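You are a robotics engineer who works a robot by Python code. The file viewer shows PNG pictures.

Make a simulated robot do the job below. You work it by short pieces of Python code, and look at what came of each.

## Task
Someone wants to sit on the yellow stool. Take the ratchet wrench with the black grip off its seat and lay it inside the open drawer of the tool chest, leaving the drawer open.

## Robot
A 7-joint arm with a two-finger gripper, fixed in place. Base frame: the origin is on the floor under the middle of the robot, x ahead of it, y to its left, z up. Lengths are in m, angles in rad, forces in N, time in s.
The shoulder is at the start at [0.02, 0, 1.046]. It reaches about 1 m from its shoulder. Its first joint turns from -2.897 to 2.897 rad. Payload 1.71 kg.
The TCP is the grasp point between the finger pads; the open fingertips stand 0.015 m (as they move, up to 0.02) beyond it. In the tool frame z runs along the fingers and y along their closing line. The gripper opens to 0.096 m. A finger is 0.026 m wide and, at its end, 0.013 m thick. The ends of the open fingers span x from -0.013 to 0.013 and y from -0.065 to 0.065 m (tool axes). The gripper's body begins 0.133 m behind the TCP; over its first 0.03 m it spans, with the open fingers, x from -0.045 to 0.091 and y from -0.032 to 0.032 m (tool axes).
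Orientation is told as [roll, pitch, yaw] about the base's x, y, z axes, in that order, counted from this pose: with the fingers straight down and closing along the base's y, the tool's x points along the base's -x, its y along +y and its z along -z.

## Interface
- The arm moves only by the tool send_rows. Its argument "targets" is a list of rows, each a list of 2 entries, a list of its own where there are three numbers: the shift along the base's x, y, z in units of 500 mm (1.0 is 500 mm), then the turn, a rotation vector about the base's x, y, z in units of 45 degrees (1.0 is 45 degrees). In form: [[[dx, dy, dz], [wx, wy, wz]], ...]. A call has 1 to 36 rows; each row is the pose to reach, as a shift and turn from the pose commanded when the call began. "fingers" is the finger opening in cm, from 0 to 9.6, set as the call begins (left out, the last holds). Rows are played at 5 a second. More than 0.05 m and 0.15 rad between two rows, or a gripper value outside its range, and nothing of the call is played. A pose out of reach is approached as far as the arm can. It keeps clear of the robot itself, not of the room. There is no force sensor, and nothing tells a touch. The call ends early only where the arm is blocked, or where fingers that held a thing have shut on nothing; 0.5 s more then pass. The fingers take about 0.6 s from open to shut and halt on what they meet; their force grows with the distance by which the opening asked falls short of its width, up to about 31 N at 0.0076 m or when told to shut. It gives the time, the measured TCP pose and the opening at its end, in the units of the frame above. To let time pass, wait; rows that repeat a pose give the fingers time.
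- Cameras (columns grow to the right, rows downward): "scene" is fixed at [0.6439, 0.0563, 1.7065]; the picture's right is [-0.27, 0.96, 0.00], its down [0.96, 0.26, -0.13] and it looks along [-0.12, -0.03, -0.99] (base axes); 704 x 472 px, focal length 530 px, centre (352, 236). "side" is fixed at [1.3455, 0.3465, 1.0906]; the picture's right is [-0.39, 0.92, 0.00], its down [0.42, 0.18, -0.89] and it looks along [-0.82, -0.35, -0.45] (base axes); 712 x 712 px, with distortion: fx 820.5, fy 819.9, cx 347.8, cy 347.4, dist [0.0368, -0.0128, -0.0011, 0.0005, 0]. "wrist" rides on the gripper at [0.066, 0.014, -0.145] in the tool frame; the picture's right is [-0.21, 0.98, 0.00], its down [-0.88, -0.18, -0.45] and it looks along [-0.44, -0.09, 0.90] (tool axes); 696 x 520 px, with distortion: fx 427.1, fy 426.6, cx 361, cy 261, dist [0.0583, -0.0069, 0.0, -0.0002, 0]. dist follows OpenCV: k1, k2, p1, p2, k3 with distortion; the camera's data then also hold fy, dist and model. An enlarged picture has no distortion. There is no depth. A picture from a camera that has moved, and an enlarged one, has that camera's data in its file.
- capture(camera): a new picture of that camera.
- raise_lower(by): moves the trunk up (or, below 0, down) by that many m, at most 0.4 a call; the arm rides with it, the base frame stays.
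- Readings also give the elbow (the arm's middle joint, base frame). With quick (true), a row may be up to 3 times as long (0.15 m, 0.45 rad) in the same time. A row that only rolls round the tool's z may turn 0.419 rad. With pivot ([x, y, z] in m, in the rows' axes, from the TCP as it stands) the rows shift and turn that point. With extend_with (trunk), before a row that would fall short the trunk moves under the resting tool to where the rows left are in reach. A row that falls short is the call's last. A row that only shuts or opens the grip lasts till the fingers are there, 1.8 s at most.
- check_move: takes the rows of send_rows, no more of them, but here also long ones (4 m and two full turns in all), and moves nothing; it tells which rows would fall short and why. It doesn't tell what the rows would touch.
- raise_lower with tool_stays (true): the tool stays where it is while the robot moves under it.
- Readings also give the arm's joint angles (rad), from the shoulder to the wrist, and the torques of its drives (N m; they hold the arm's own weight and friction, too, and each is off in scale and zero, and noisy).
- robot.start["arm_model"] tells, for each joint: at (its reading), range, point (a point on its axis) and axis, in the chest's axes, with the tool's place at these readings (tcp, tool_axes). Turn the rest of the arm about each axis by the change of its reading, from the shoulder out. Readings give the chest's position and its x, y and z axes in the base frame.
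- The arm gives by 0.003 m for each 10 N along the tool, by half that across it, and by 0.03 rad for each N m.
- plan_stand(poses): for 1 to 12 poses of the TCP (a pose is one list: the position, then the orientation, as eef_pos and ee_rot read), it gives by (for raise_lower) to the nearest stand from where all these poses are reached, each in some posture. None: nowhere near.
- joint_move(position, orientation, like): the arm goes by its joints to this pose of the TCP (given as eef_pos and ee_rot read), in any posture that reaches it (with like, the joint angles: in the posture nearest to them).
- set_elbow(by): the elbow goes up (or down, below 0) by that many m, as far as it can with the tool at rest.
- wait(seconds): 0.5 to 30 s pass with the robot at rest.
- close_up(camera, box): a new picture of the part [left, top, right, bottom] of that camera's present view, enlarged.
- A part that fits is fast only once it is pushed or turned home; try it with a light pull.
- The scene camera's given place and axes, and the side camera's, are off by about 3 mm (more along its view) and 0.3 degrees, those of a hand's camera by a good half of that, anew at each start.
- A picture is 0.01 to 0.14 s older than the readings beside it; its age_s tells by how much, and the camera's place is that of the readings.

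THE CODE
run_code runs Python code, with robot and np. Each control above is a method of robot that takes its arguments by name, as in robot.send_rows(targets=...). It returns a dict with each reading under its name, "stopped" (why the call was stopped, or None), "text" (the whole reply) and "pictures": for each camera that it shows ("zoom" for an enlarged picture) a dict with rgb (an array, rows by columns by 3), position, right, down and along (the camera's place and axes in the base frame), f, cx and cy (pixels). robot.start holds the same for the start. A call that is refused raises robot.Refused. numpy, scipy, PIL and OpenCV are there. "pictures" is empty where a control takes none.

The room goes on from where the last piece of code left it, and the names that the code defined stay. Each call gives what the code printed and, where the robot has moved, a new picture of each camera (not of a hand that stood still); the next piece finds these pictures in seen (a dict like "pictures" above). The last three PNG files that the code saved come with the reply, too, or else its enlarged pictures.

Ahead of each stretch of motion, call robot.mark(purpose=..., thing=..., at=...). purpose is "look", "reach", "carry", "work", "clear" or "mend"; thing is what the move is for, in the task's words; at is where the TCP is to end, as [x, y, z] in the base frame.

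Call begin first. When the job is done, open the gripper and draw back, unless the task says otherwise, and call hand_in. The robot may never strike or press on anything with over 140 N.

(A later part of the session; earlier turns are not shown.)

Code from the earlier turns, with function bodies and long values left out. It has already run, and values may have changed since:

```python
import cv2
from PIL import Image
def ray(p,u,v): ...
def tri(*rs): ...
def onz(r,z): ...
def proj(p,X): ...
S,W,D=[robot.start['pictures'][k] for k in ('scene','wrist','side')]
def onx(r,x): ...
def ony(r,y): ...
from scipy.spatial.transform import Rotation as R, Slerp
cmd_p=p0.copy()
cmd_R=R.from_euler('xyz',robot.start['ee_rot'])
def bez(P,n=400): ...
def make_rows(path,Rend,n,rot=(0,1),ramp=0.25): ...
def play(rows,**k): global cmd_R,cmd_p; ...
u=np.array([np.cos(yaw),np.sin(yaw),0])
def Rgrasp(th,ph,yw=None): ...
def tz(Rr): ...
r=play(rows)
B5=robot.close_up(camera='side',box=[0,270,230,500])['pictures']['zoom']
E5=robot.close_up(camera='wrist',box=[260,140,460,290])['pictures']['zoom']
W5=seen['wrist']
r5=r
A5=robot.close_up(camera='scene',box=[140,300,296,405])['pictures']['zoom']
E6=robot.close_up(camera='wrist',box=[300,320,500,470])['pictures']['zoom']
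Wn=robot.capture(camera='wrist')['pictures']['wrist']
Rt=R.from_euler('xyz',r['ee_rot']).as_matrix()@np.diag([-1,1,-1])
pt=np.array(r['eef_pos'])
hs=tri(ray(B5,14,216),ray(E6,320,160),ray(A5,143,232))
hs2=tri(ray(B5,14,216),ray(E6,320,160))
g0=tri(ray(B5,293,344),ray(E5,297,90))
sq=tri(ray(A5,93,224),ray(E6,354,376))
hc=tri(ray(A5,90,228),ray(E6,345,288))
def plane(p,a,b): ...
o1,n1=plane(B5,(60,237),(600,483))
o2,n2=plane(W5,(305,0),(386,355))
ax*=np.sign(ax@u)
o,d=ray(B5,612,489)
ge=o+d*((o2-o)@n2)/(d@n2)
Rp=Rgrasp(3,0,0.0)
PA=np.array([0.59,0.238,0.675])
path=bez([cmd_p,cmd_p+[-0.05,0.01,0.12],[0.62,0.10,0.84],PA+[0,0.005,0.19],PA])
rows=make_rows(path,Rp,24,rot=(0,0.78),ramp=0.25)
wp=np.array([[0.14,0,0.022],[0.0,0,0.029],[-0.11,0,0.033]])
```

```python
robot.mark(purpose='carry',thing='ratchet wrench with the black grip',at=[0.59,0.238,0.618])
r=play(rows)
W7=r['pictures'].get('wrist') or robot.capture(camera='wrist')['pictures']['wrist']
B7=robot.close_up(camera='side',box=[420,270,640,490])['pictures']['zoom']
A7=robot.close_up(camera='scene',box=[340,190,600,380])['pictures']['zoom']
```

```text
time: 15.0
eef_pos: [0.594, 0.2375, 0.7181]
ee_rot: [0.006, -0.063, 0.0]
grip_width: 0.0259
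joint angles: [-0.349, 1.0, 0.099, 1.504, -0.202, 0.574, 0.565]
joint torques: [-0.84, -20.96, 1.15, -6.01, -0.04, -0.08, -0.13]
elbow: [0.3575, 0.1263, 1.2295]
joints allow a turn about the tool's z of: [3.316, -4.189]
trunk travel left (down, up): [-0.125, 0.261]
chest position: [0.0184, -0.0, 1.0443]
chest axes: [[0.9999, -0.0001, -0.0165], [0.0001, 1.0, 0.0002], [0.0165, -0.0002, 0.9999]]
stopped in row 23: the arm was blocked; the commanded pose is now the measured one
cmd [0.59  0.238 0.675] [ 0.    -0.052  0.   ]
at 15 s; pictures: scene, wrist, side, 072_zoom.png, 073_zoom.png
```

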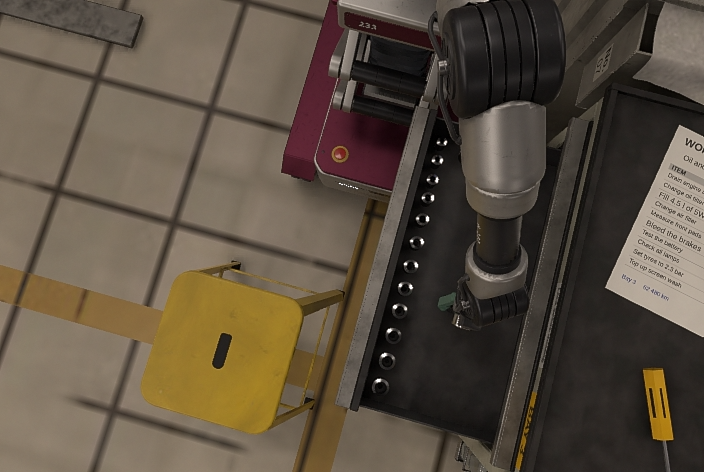

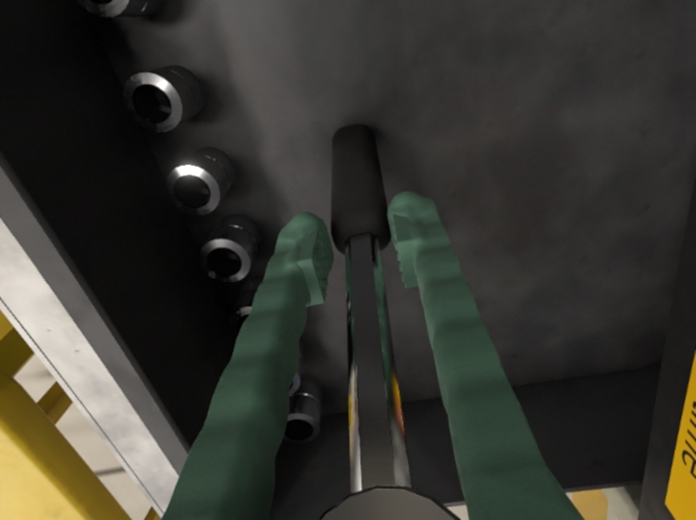

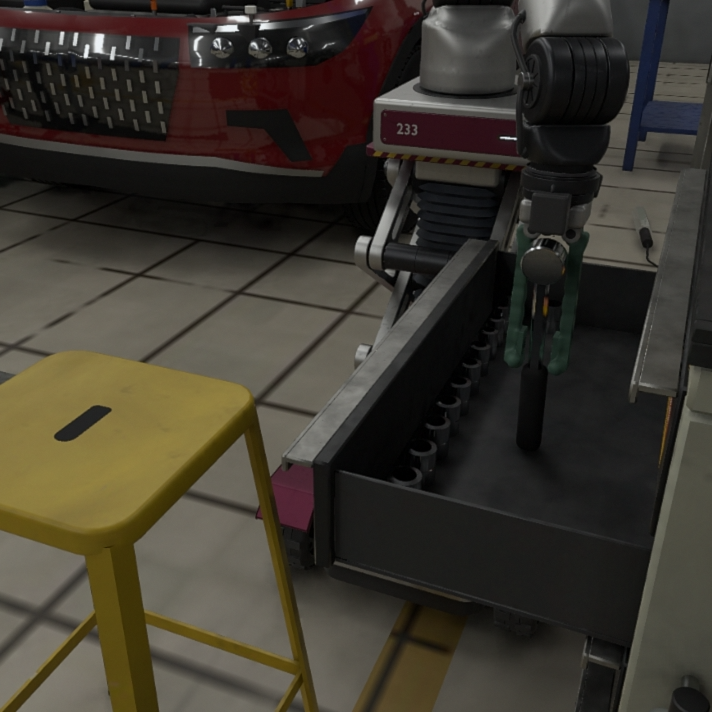

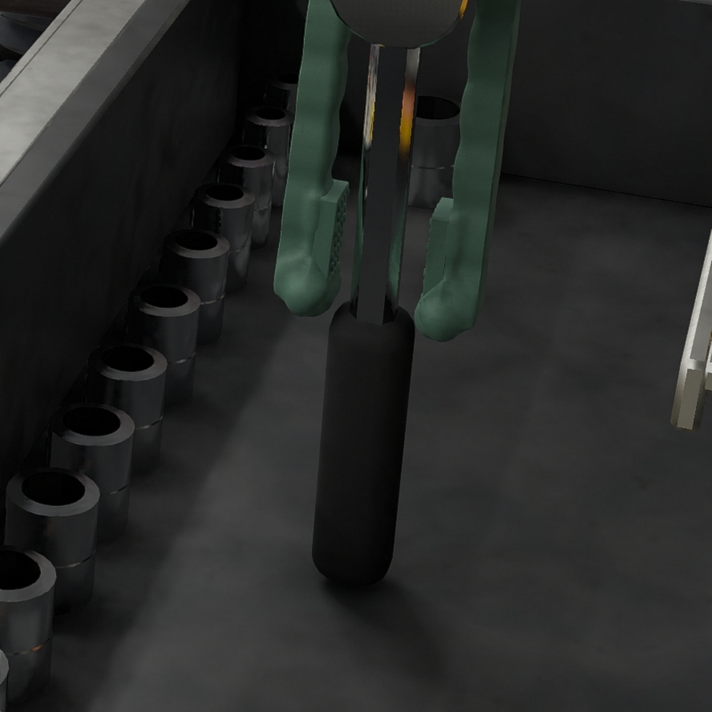

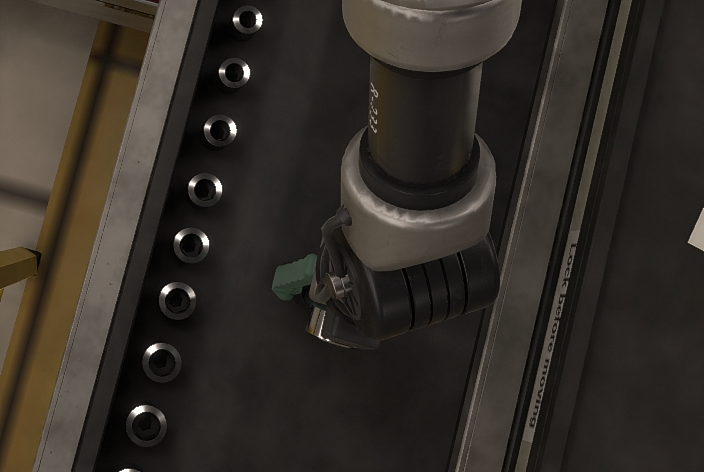

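```python
cmd_p=np.array(r['eef_pos']);cmd_R=R.from_euler('xyz',r['ee_rot']);r7=r
S7,W7,D7=[seen[k] for k in ('scene','wrist','side')]
def gam(p,name,g=0.55):
    Image.fromarray((255*(p['rgb']/255.)**g).astype('uint8')).save(name)
B8=robot.close_up(camera='side',box=[485,185,615,315])['pictures']['zoom'];gam(B8,'a.png')
A8=robot.close_up(camera='scene',box=[415,270,532,349])['pictures']['zoom'];gam(A8,'b.png')
E8=robot.close_up(camera='wrist',box=[240,100,480,280])['pictures']['zoom'];gam(E8,'c.png')
```

```text
at 15 s; pictures: a.png, b.png, c.png
```

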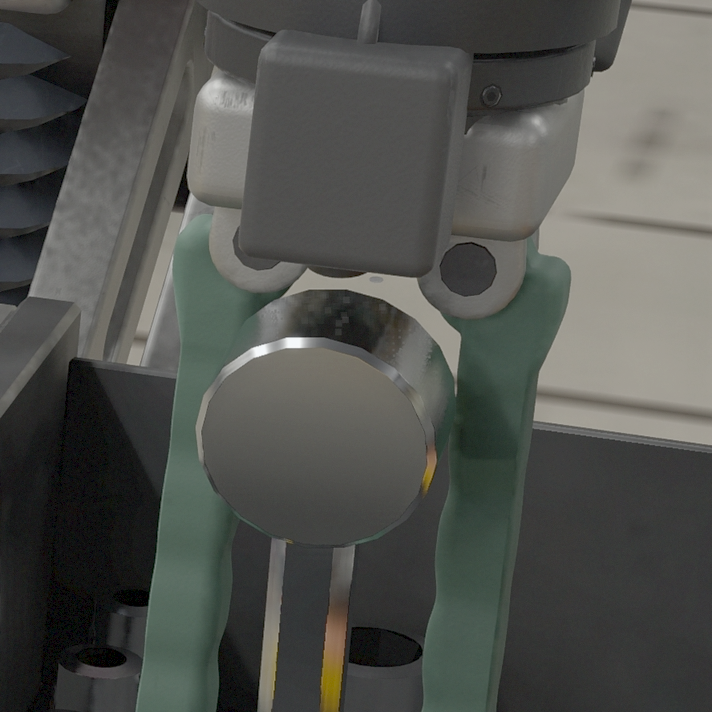

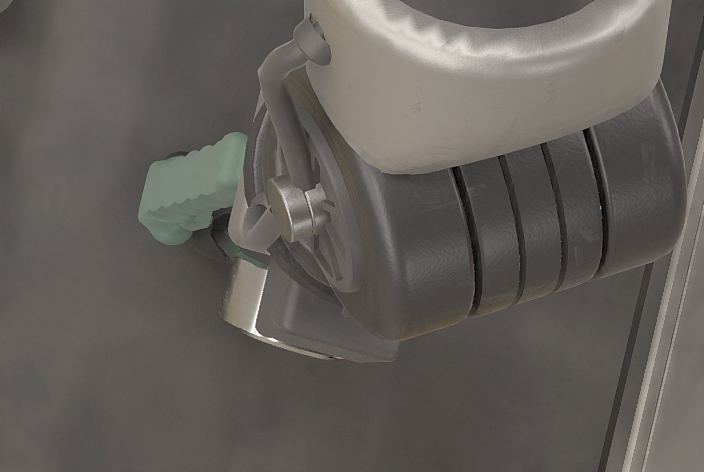

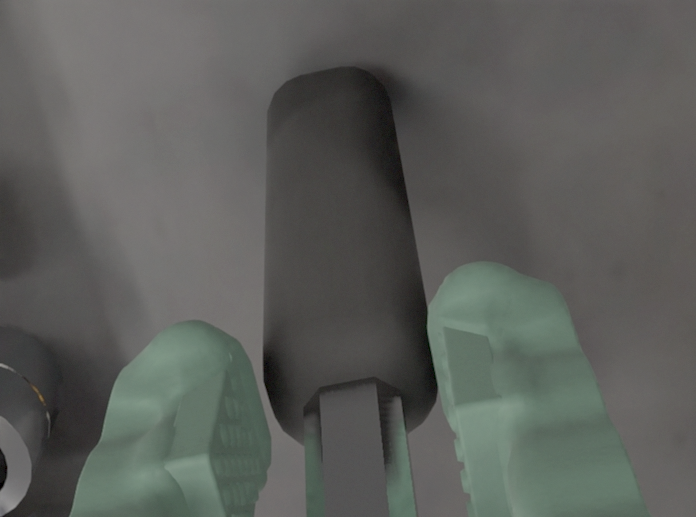

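```python
Rt=R.from_euler('xyz',r['ee_rot']).as_matrix()@np.diag([-1,1,-1]);pt=np.array(r['eef_pos'])
def T(X): return (Rt.T@(np.array(X)-pt)).round(4)
foot=tri(ray(B7,352,567),ray(E8,329,100));print('foot',foot,T(foot[0]))
print('foot front',onz(ray(B7,352,588),0.594),'foot back',onz(ray(E8,328,68),0.597))
gt=tri(ray(B7,373,315),ray(E8,353,405));print('grip top',gt,T(gt[0]))
hf=ony(ray(B8,316,445),0.2375);print('head back face centre',hf,T(hf))
print('head top edges',ony(ray(B8,322,340),0.2375),ony(ray(B8,345,290),0.2375))
print('head left back edge',tri(ray(B8,197,430),ray(A8,222,318)))
print('head W', ony(ray(W7,385,488),0.2375),T(ony(ray(W7,385,488),0.2375)))
print('right hinge',ony(ray(B8,468,268),0.2375+0.0165),T(ony(ray(B8,468,268),0.2375+0.0165)))
print('box bottom',tri(ray(B8,240,255),ray(A8,257,330)),T(tri(ray(B8,240,255),ray(A8,257,330))[0]))
print('sockets now',onz(ray(S7,380.5,386.5),0.63),'before',onz(ray(S,373.5,384.5),0.63))
print(r['text'])
E9=robot.close_up(camera='wrist',box=[230,295,530,520])['pictures']['zoom'];gam(E9,'c.png')
B9=robot.close_up(camera='side',box=[475,345,595,465])['pictures']['zoom'];gam(B9,'a.png')
```

```text
foot (array([0.5818, 0.2382, 0.5927]), [0.0004, 0.0004]) [ 0.0201 -0.      0.1244]
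foot front [0.5962 0.2407 0.594 ] foot back [0.5743 0.2401 0.597 ]
grip top (array([0.6009, 0.2378, 0.6982]), [0.0001, 0.0001]) [-0.0056  0.0002  0.0203]
head back face centre [0.6256 0.2375 0.8156] [-0.0377  0.0006 -0.0953]
head top edges [0.632  0.2375 0.8363] [0.6134 0.2375 0.8389]
head left back edge (array([0.6306, 0.2212, 0.818 ]), [0.0028, 0.0028])
head W [0.6202 0.2375 0.7946] [-0.031   0.0004 -0.0747]
right hinge [0.5889 0.254  0.8372] [-0.0024  0.0172 -0.1191]
box bottom (array([0.6316, 0.2252, 0.8495]), [0.0025, 0.0025]) [-0.0458 -0.0115 -0.1288]
sockets now [0.7845 0.1537 0.63  ] before [0.7845 0.1394 0.63  ]
time: 15.0
eef_pos: [0.594, 0.2375, 0.7181]
ee_rot: [0.006, -0.063, 0.0]
grip_width: 0.0259
joint angles: [-0.349, 1.0, 0.099, 1.504, -0.202, 0.574, 0.565]
joint torques: [-0.84, -20.96, 1.15, -6.01, -0.04, -0.08, -0.13]
elbow: [0.3575, 0.1263, 1.2295]
joints allow a turn about the tool's z of: [3.316, -4.189]
trunk travel left (down, up): [-0.125, 0.261]
chest position: [0.0184, -0.0, 1.0443]
chest axes: [[0.9999, -0.0001, -0.0165], [0.0001, 1.0, 0.0002], [0.0165, -0.0002, 0.9999]]
stopped in row 23: the arm was blocked; the commanded pose is now the measured one
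at 15 s; pictures: c.png, a.png
```

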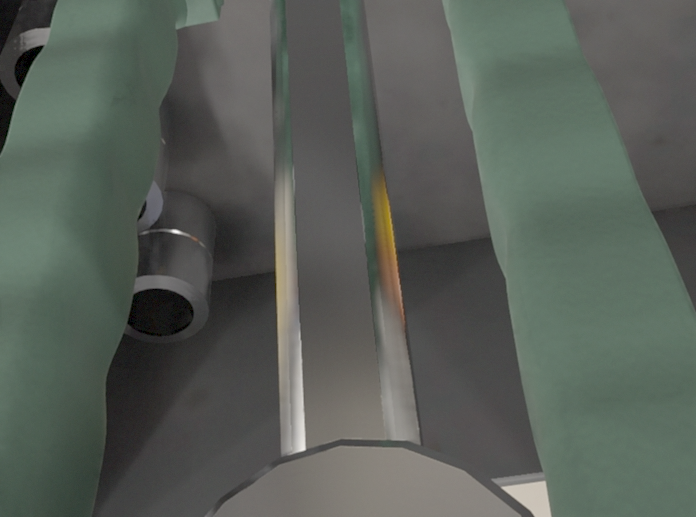

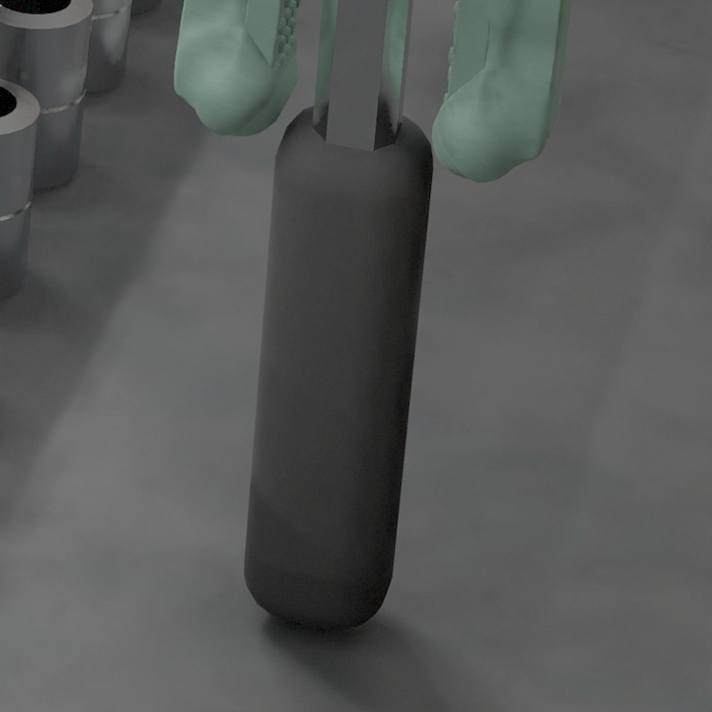

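```python
def play(rows,**k):
    global cmd_p,cmd_R
    r=robot.send_rows(targets=rows,**k)
    if r['stopped']:
        cmd_p=np.array(r['eef_pos']);cmd_R=R.from_euler('xyz',r['ee_rot'])
    else:
        cmd_p=cmd_p+0.5*np.array(rows[-1][0]);cmd_R=R.from_rotvec(np.array(rows[-1][1])*np.pi/4)*cmd_R
    print(r['text']);print('cmd',cmd_p.round(4),cmd_R.as_euler('xyz').round(3));return r
a0=np.radians(10.2);axw=np.array([np.sin(a0),0,np.cos(a0)])
robot.mark(purpose='mend',thing='ratchet wrench with the black grip',at=(cmd_p-0.012*axw).tolist())
rows=[[(-d*axw/0.5).tolist(),[0,0,0]] for d in (0.001,0.004,0.008,0.012)]
r=play(rows,fingers=2.4)
B10=robot.close_up(camera='side',box=[475,345,595,465])['pictures']['zoom'];gam(B10,'a.png')
B11=robot.close_up(camera='side',box=[485,185,615,315])['pictures']['zoom'];gam(B11,'b.png')
E10=robot.close_up(camera='wrist',box=[240,100,480,280])['pictures']['zoom'];gam(E10,'c.png')
```

```text
time: 16.1
eef_pos: [0.5928, 0.2381, 0.7107]
ee_rot: [0.01, -0.068, 0.001]
grip_width: 0.0259
joint angles: [-0.351, 1.011, 0.098, 1.51, -0.202, 0.552, 0.567]
joint torques: [-0.88, -17.48, 1.0, -4.09, -0.01, 0.36, -0.22]
elbow: [0.3576, 0.1265, 1.2246]
joints allow a turn about the tool's z of: [3.316, -4.189]
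trunk travel left (down, up): [-0.125, 0.261]
chest position: [0.0183, 0.0001, 1.0445]
chest axes: [[0.9999, -0.0001, -0.0164], [0.0001, 1.0, 0.0002], [0.0164, -0.0002, 0.9999]]
cmd [0.5919 0.2375 0.7063] [ 0.006 -0.063  0.   ]
at 16 s; pictures: scene, wrist, side, a.png, b.png, c.png
```

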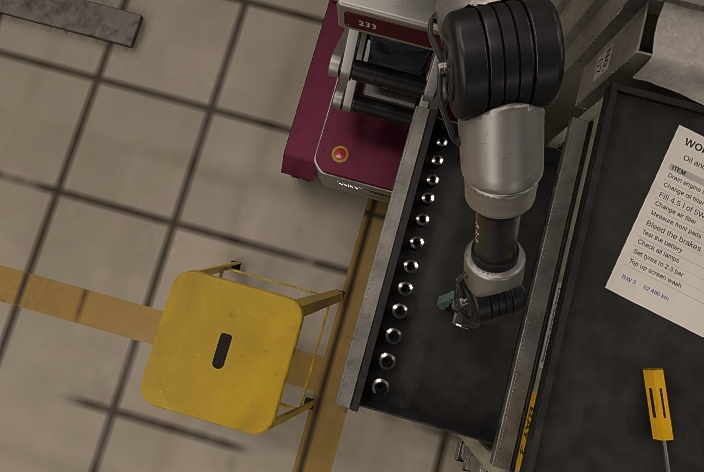

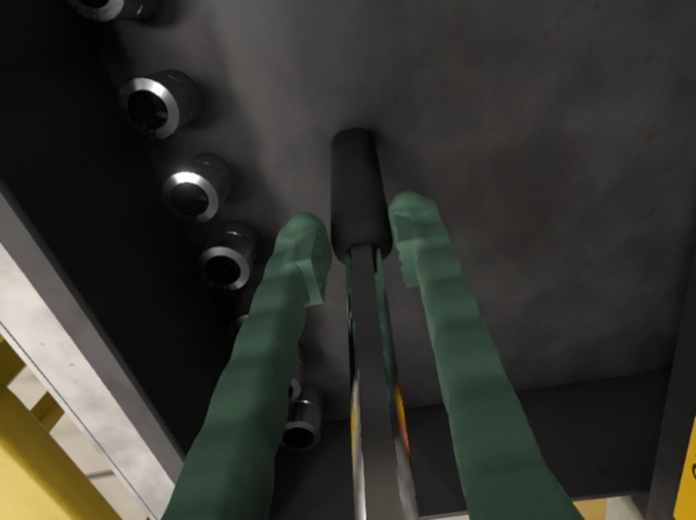

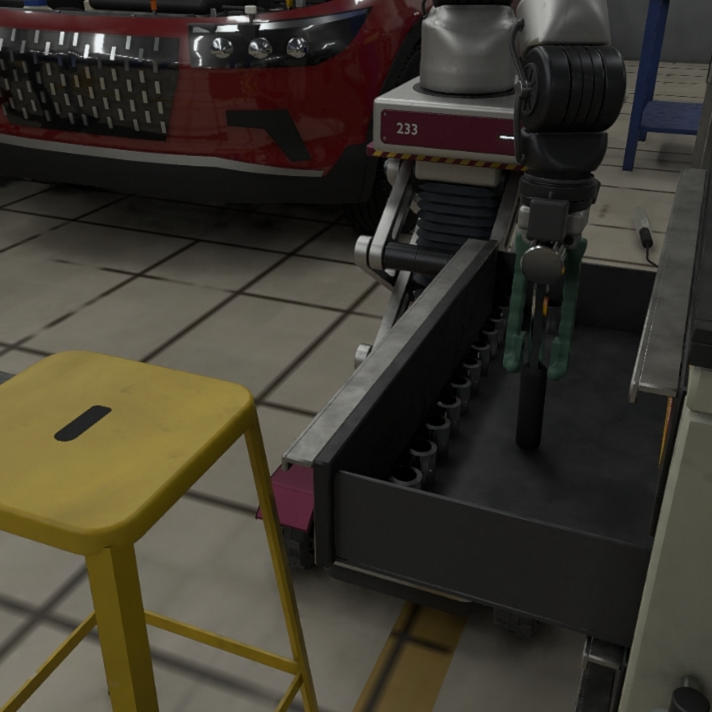

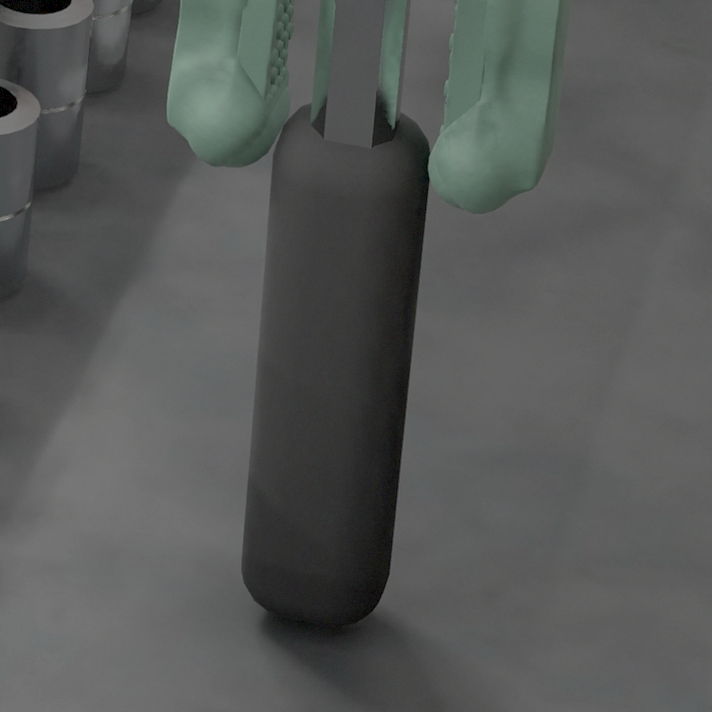

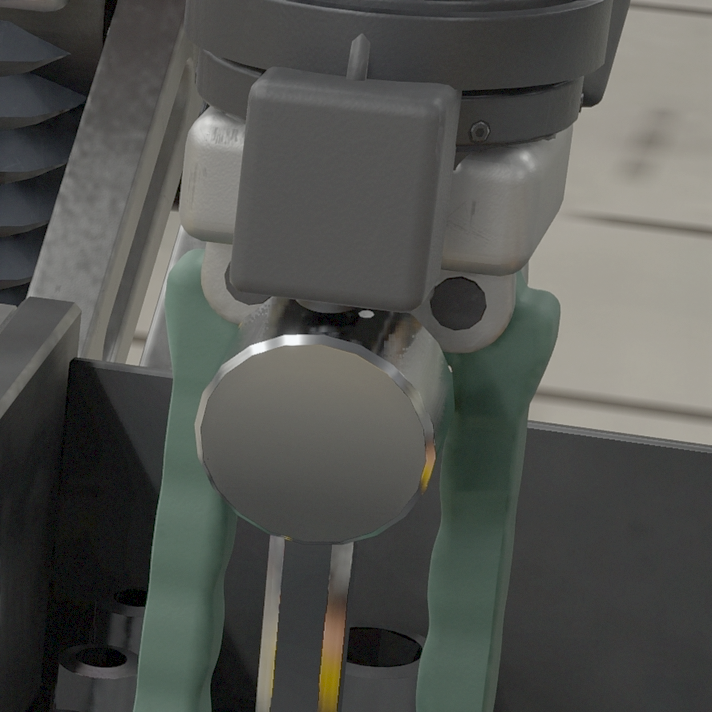

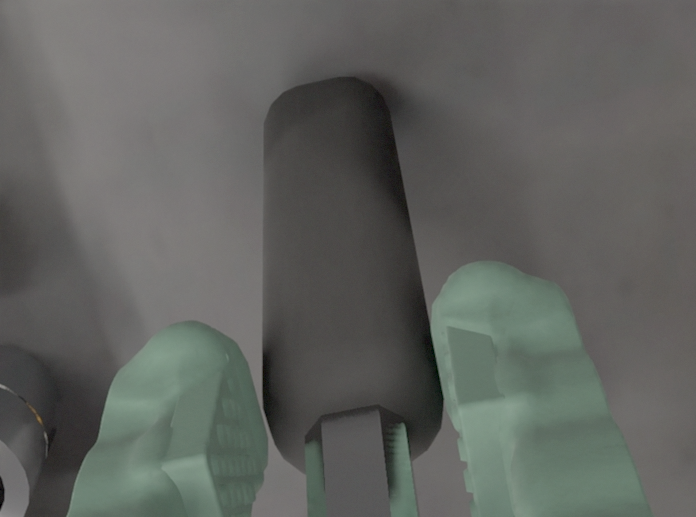

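```python
def toolR(r): return R.from_euler('xyz',r['ee_rot']).as_matrix()@np.diag([-1,1,-1])
pv=np.array([-0.0075,0,0.0155])
Fc=np.array([0.591,0.2375,0.591])
q0=cmd_p+cmd_R.as_matrix()@np.diag([-1,1,-1])@pv
v=q0-Fc;print(q0,v)
rows=[]
for f in (0.1,0.3,0.55,0.8,0.95,1.0):
    vv=R.from_euler('y',np.radians(20)*f).apply(v-0.004*f*axw)
    rows.append([((Fc+vv-q0)/0.5).tolist(),[0,0,0]])
print(np.array(rows)[:,0]*0.5)
robot.mark(purpose='mend',thing='ratchet wrench with the black grip',at=(cmd_p+0.5*np.array(rows[-1][0])).tolist())
r=play(rows)
B10=robot.close_up(camera='side',box=[475,345,595,465])['pictures']['zoom'];gam(B10,'a.png')
A10=robot.close_up(camera='scene',box=[370,270,565,401])['pictures']['zoom'];gam(A10,'b.png')
E10=robot.close_up(camera='wrist',box=[160,0,560,300])['pictures']['zoom'];gam(E10,'c.png')
```

```text
[0.60033594 0.237593   0.69129287] [9.33594090e-03 9.29994420e-05 1.00292868e-01]
[[ 0.00340995  0.         -0.00077788]
 [ 0.01009753  0.         -0.00267764]
 [ 0.01816968  0.         -0.00567516]
 [ 0.02586998  0.         -0.00932974]
 [ 0.03028966  0.         -0.01182069]
 [ 0.03172708  0.         -0.01269858]]
time: 17.8
eef_pos: [0.6233, 0.2385, 0.6923]
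ee_rot: [0.006, -0.061, 0.0]
grip_width: 0.0237
joint angles: [-0.333, 1.096, 0.105, 1.363, -0.199, 0.618, 0.536]
joint torques: [-1.03, -20.58, 1.62, -6.11, 0.02, -0.09, -0.24]
elbow: [0.3722, 0.1284, 1.1934]
joints allow a turn about the tool's z of: [3.142, -4.014]
trunk travel left (down, up): [-0.124, 0.261]
chest position: [0.0188, 0.0004, 1.0445]
chest axes: [[0.9999, -0.0001, -0.0169], [0.0001, 1.0, -0.0002], [0.0169, 0.0002, 0.9999]]
stopped in row 6: the held thing left the tool; the commanded pose is now the measured one
cmd [0.6233 0.2385 0.6923] [ 0.006 -0.061  0.   ]
at 18 s; pictures: scene, wrist, side, a.png, b.png, c.png
```

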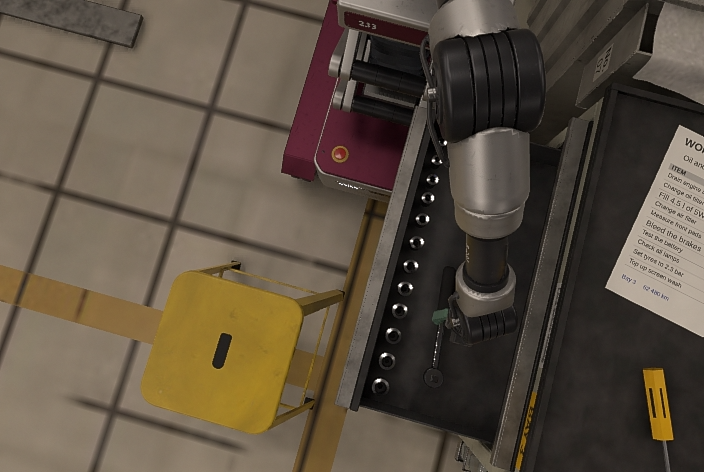

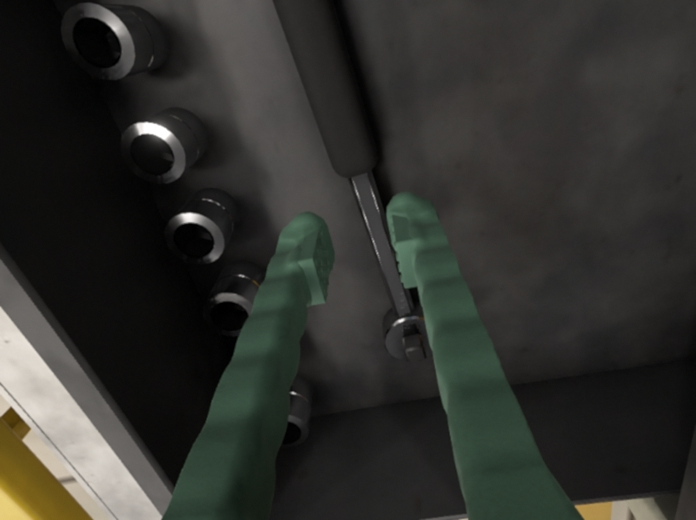

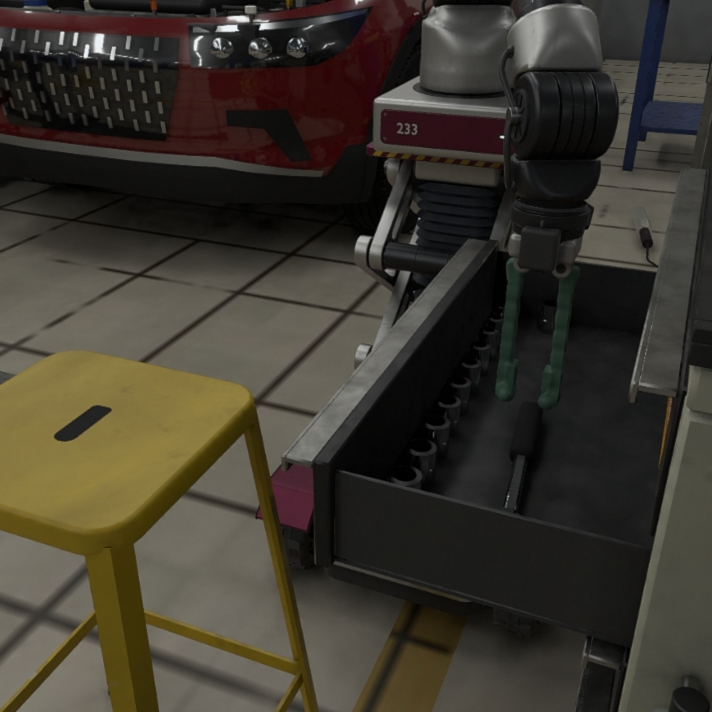

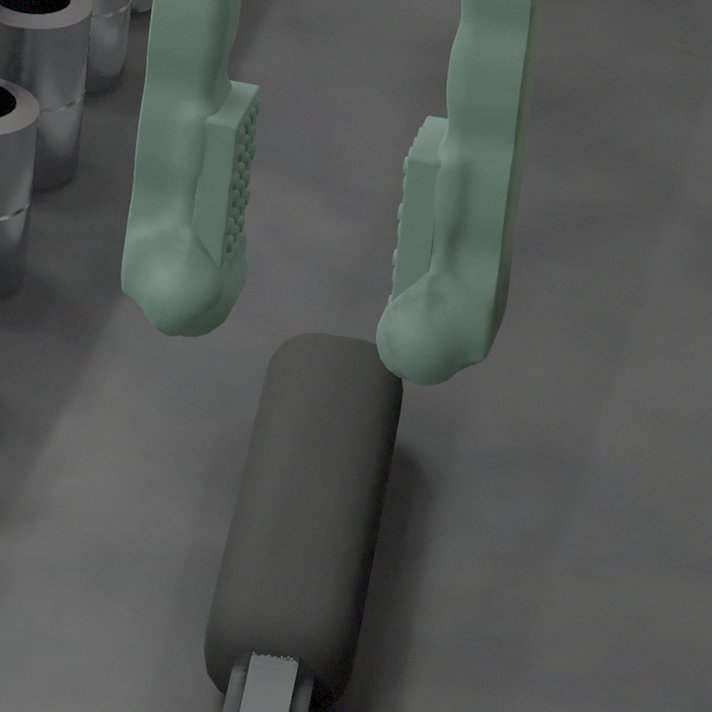

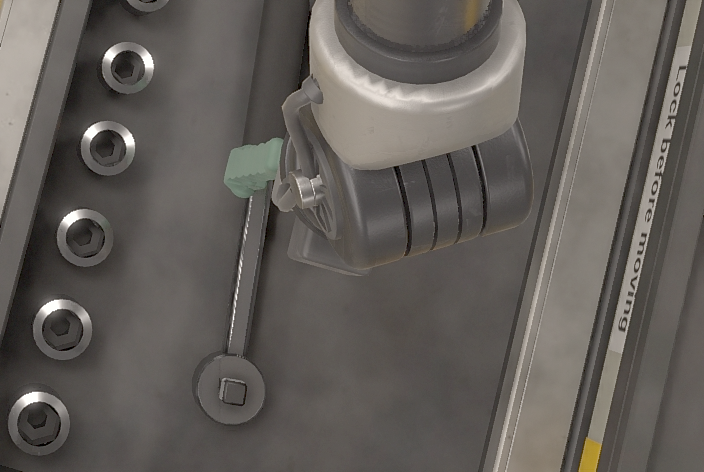

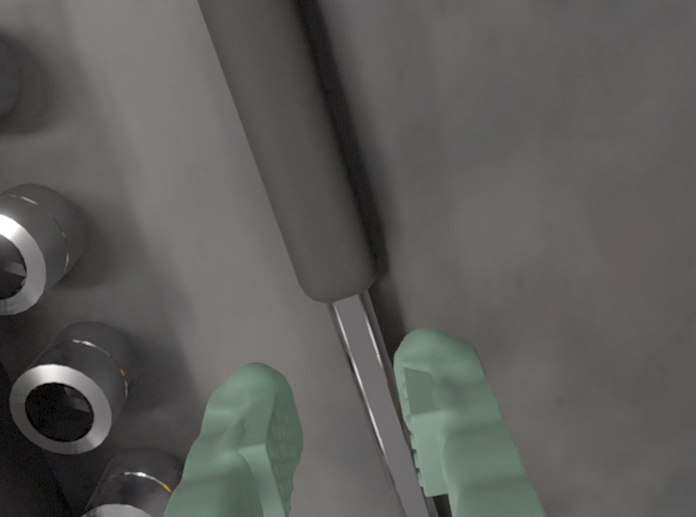

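```python
S8,W8,D8=[seen[k] for k in ('scene','wrist','side')]
g0=tri(ray(B10,272,680),ray(E10,348,288));print('grip start',g0)
print('head',onz(ray(A10,230,390),0.611),tri(ray(A10,234,392),ray(W8,416,353)))
print('grip end',onz(ray(B10,333,352),0.606))
for nme,uv in [('gl',(200,3)),('gr',(300,3)),('gl2',(297,275)),('gr2',(376,262)),('sl',(332,312)),('sr',(369,302)),('sl2',(385,465)),]:
    print(nme,onz(ray(E10,*uv),0.602))
print('housing edge',onz(ray(A10,533,200),0.95),onz(ray(A10,525,50),1.0))
A11=robot.close_up(camera='scene',box=[330,100,600,430])['pictures']['zoom'];gam(A11,'a.png')
B12=robot.close_up(camera='side',box=[380,280,640,540])['pictures']['zoom'];gam(B12,'b.png')
```

```text
grip start (array([0.622 , 0.239 , 0.5995]), [0.0016, 0.0016])
head [0.7427 0.2545 0.611 ] (array([0.7416, 0.2531, 0.624 ]), [0.0015, 0.0015])
grip end [0.5171 0.2261 0.606 ]
gl [0.5368 0.2184 0.602 ]
gr [0.5423 0.2443 0.602 ]
gl2 [0.6135 0.2259 0.602 ]
gr2 [0.6148 0.251  0.602 ]
sl [0.6277 0.234  0.602 ]
sr [0.627  0.2463 0.602 ]
sl2 [0.6882 0.2401 0.602 ]
housing edge [0.6103 0.2894 0.95  ] [0.5601 0.2587 1.    ]
at 18 s; pictures: a.png, b.png
```

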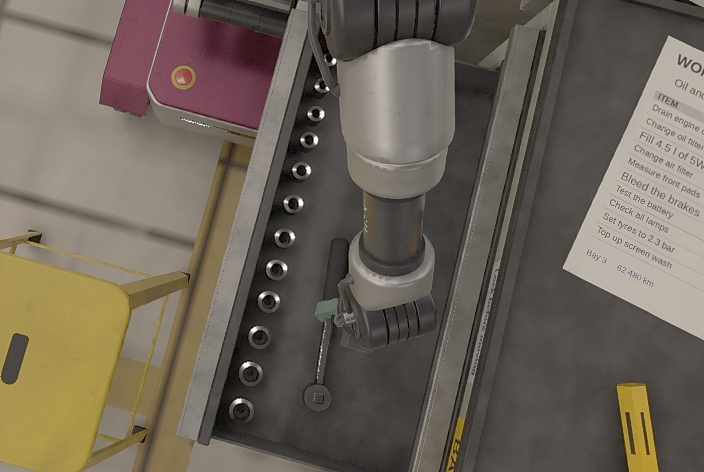

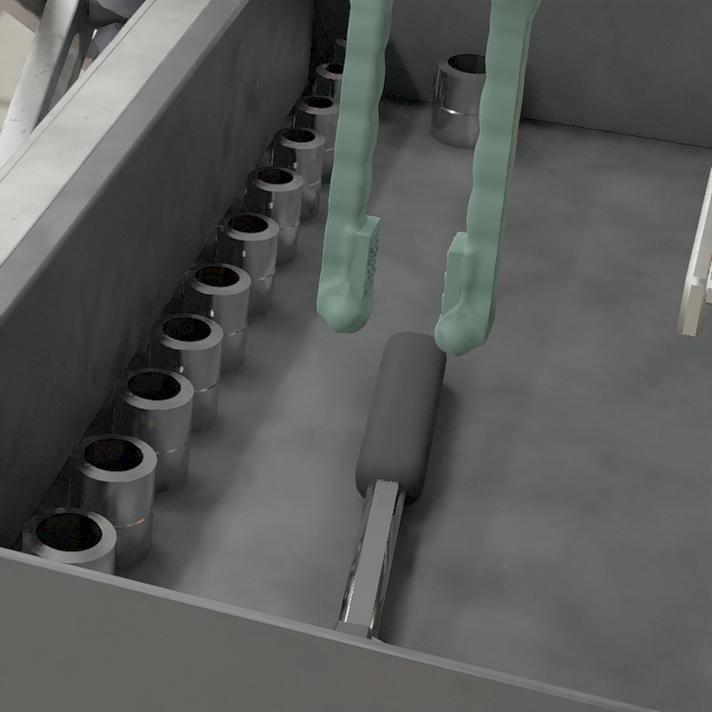

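```python
yw=np.radians(6.3);Rv=R.from_euler('z',yw)
P=np.array([0.610,0.238,0.612])
rows=make_rows(bez([cmd_p,P+[0,0,0.045],P]),Rv,7,rot=(0,0.7),ramp=0.4)
c=robot.check_move(targets=rows)['text'];print(c)
if 'every row is in reach' in c:
    robot.mark(purpose='mend',thing='ratchet wrench with the black grip',at=P.tolist())
    r=play(rows,fingers=4.5)
    B13=robot.close_up(camera='side',box=[465,380,595,510])['pictures']['zoom'];gam(B13,'a.png')
```

```text
max step 0.019413532042546002 0.04617285970844757
every row is in reach
time: 19.5
eef_pos: [0.609, 0.2389, 0.6131]
ee_rot: [-0.001, -0.003, 0.108]
grip_width: 0.0449
joint angles: [-0.321, 1.262, 0.129, 1.265, -0.225, 0.611, 0.435]
joint torques: [-0.84, -21.76, 1.22, -4.97, 0.0, 0.0, -0.18]
elbow: [0.3948, 0.1299, 1.1321]
joints allow a turn about the tool's z of: [3.316, -3.84]
trunk travel left (down, up): [-0.124, 0.261]
chest position: [0.0186, 0.0003, 1.0445]
chest axes: [[0.9999, -0.0001, -0.0167], [0.0001, 1.0, -0.0001], [0.0167, 0.0001, 0.9999]]
cmd [0.61  0.238 0.612] [0.   0.   0.11]
at 20 s; pictures: scene, wrist, side, a.png
```

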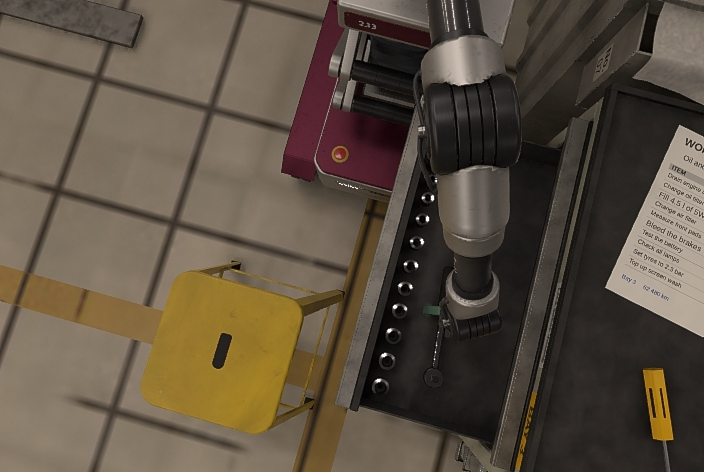

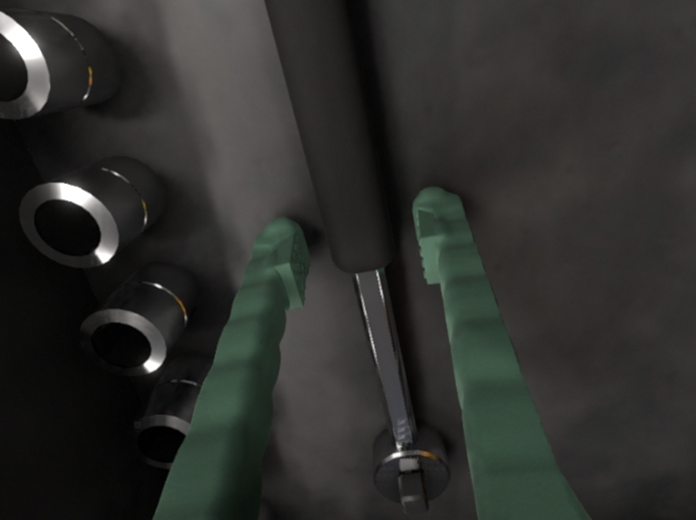

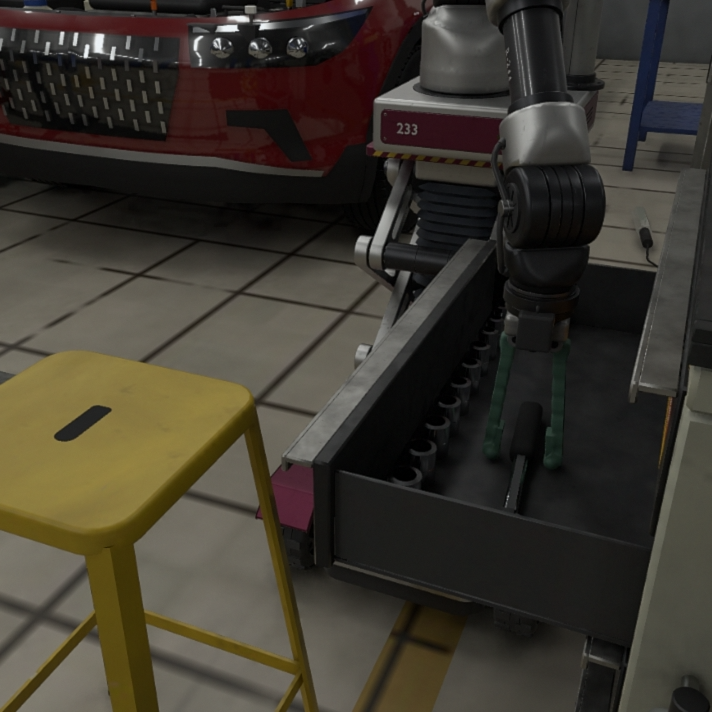

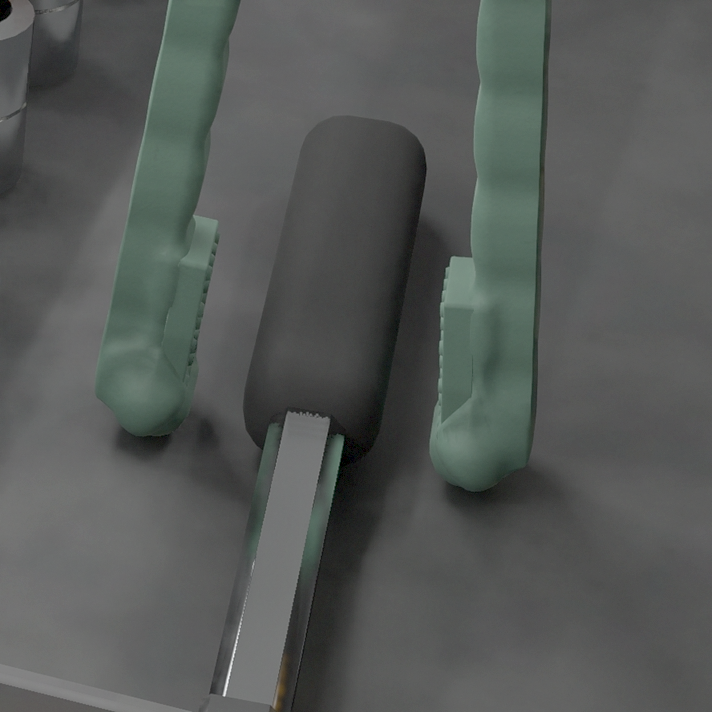

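```python
r=play([[[0,0,0],[0,0,0]]],fingers=0)
if 0.021<r['grip_width']<0.029 and not r['stopped']:
    PL=np.array([0.55,0.243,0.612])
    rows=make_rows(bez([cmd_p,cmd_p+[0,0,0.045],PL+[0,0,0.045],PL]),R.identity(),12,rot=(0.2,0.8),ramp=0.4)
    robot.mark(purpose='carry',thing='ratchet wrench with the black grip',at=PL.tolist())
    r=play(rows)
    B14=robot.close_up(camera='side',box=[465,350,615,500])['pictures']['zoom'];gam(B14,'a.png')
```

```text
time: 20.3
eef_pos: [0.609, 0.2384, 0.6131]
ee_rot: [0.004, 0.002, 0.106]
grip_width: 0.0259
joint angles: [-0.319, 1.262, 0.129, 1.264, -0.223, 0.614, 0.433]
joint torques: [-0.96, -21.08, 2.43, -6.39, 0.28, -0.2, -0.35]
elbow: [0.3914, 0.1302, 1.1323]
joints allow a turn about the tool's z of: [3.316, -3.84]
trunk travel left (down, up): [-0.124, 0.261]
chest position: [0.0186, 0.0002, 1.0445]
chest axes: [[0.9999, -0.0001, -0.0167], [0.0001, 1.0, 0.0], [0.0167, 0.0, 0.9999]]
cmd [0.61  0.238 0.612] [0.   0.   0.11]
max step 0.01392592740223341 0.030419990872852763
time: 23.0
eef_pos: [0.5493, 0.2426, 0.6136]
ee_rot: [0.003, 0.002, 0.001]
grip_width: 0.0259
joint angles: [-0.389, 1.175, 0.079, 1.513, -0.178, 0.445, 0.578]
joint torques: [-1.12, -21.41, 1.57, -4.92, 0.11, -0.02, -0.21]
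elbow: [0.3788, 0.1484, 1.1649]
joints allow a turn about the tool's z of: [3.316, -4.189]
trunk travel left (down, up): [-0.124, 0.261]
chest position: [0.0188, 0.0003, 1.0445]
chest axes: [[0.9999, -0.0001, -0.0169], [0.0001, 1.0, -0.0001], [0.0169, 0.0001, 0.9999]]
cmd [0.55  0.243 0.612] [ 0.  0. -0.]
at 23 s; pictures: scene, wrist, side, a.png
```

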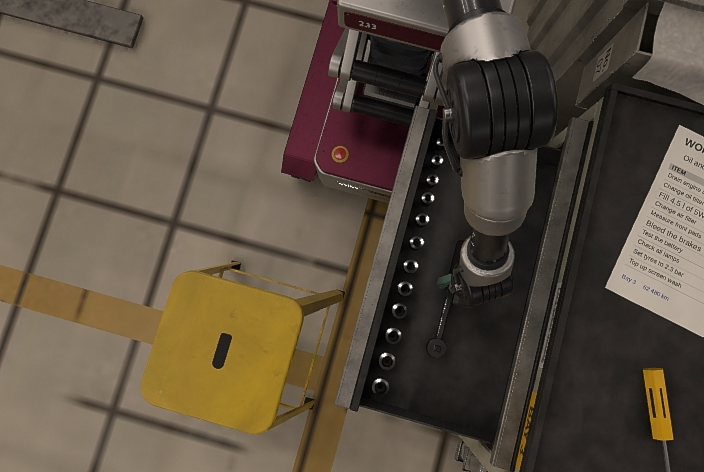

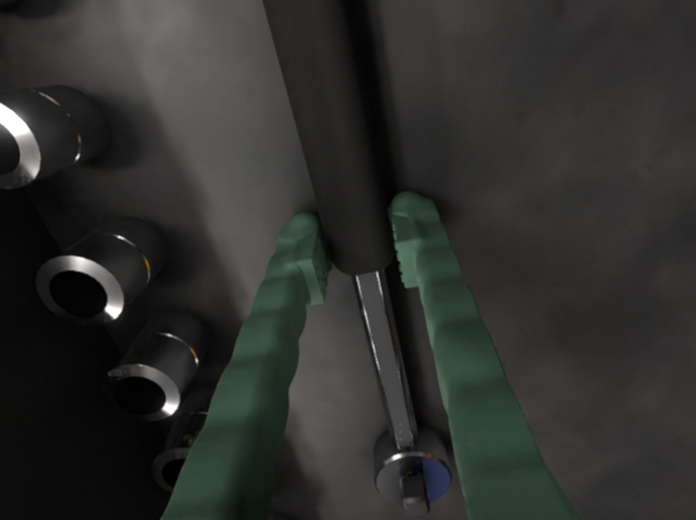

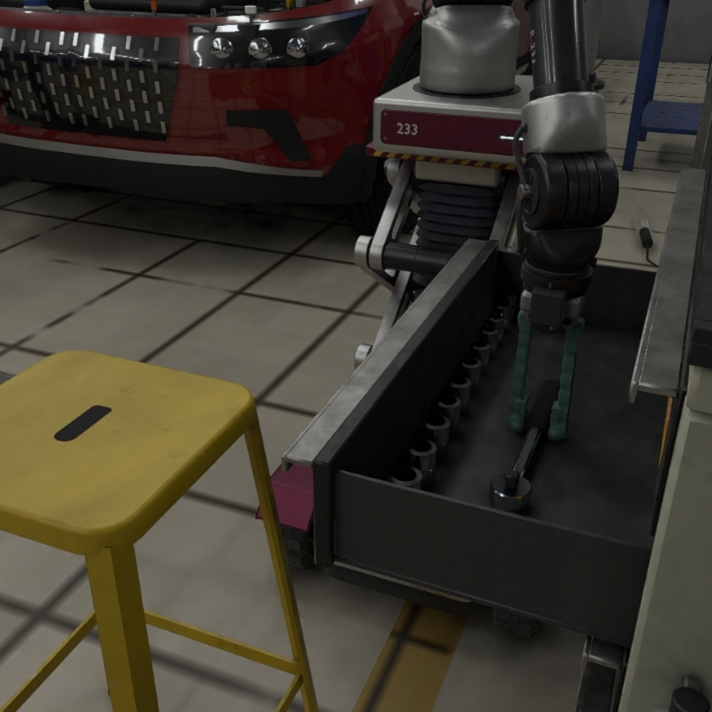

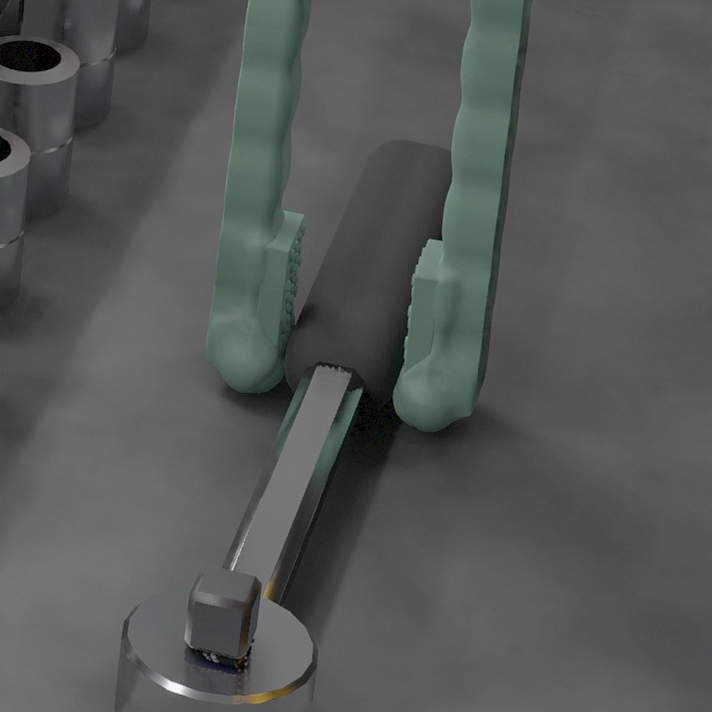

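```python
PE=np.array([0.52,0.225,0.90])
rows=[[[0,0,0],[0,0,0]]]*2+make_rows(bez([cmd_p,cmd_p+[0,0,0.15],PE]),cmd_R,11,ramp=0.35)
robot.mark(purpose='clear',thing='ratchet wrench with the black grip',at=PE.tolist())
r=play(rows,fingers=8.0)
B15=robot.close_up(camera='side',box=[250,200,712,662])['pictures']['zoom'];gam(B15,'a.png')
```

```text
max step 0.04064560200571415 0.0
time: 27.2
eef_pos: [0.5174, 0.2244, 0.9005]
ee_rot: [0.003, 0.004, 0.001]
grip_width: 0.0796
joint angles: [-0.321, 0.585, 0.166, 1.723, -0.129, 0.833, 0.543]
joint torques: [-0.28, -16.04, 1.61, -6.53, 0.17, 0.02, -0.29]
elbow: [0.2565, 0.0872, 1.3591]
joints allow a turn about the tool's z of: [3.316, -4.189]
trunk travel left (down, up): [-0.124, 0.261]
chest position: [0.0172, 0.0003, 1.0459]
chest axes: [[0.9999, -0.0001, -0.0167], [0.0001, 1.0, 0.0], [0.0167, 0.0, 0.9999]]
cmd [0.52  0.225 0.9  ] [ 0.  0. -0.]
at 27 s; pictures: scene, wrist, side, a.png
```

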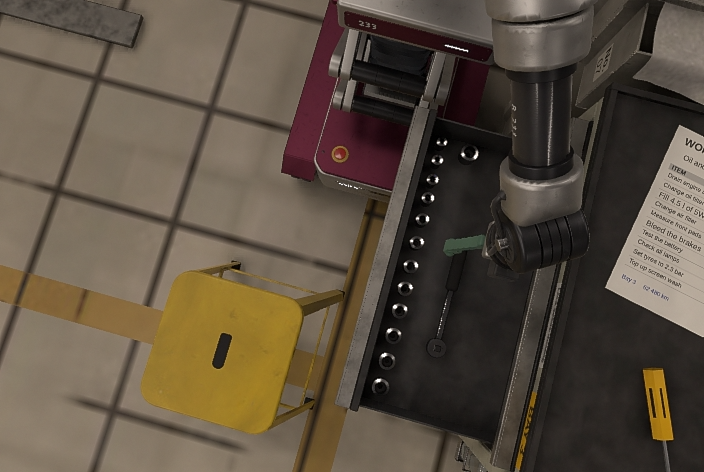

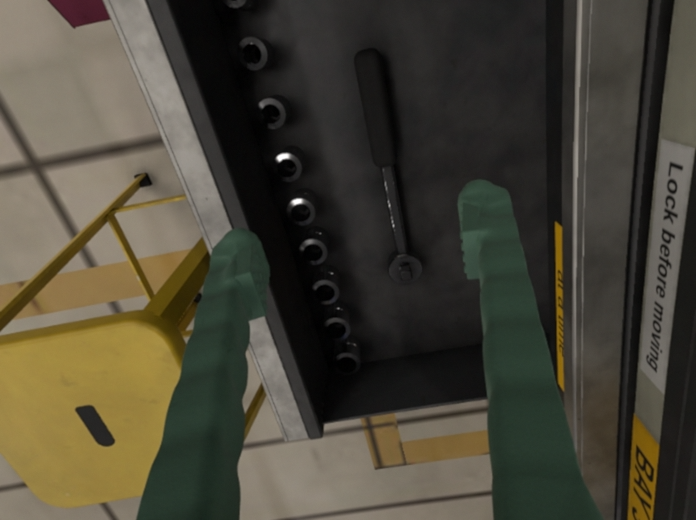

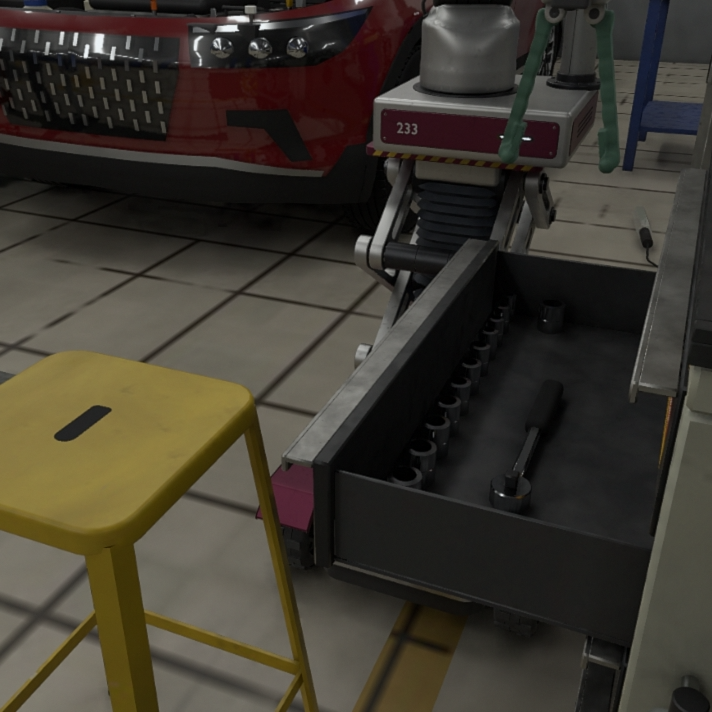

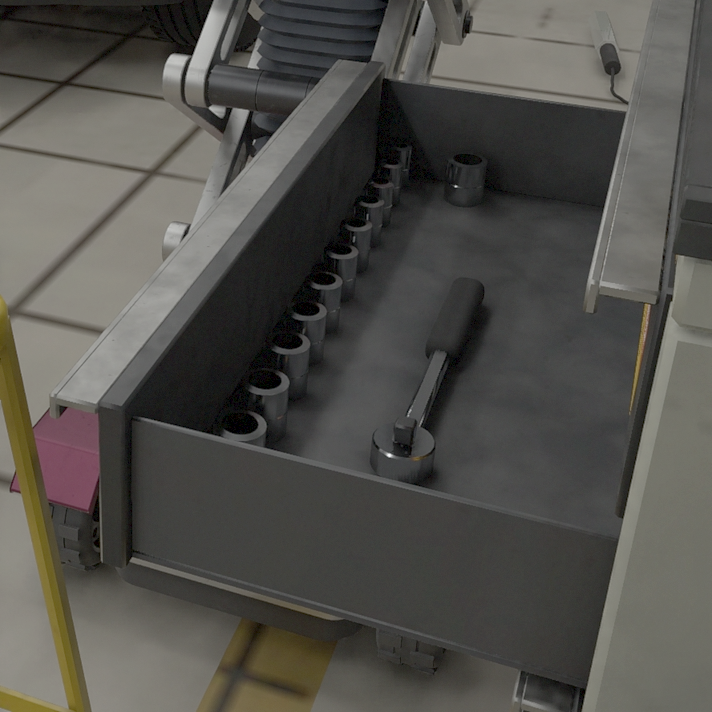

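Request:
hand_in()

```text
Handed in.
```

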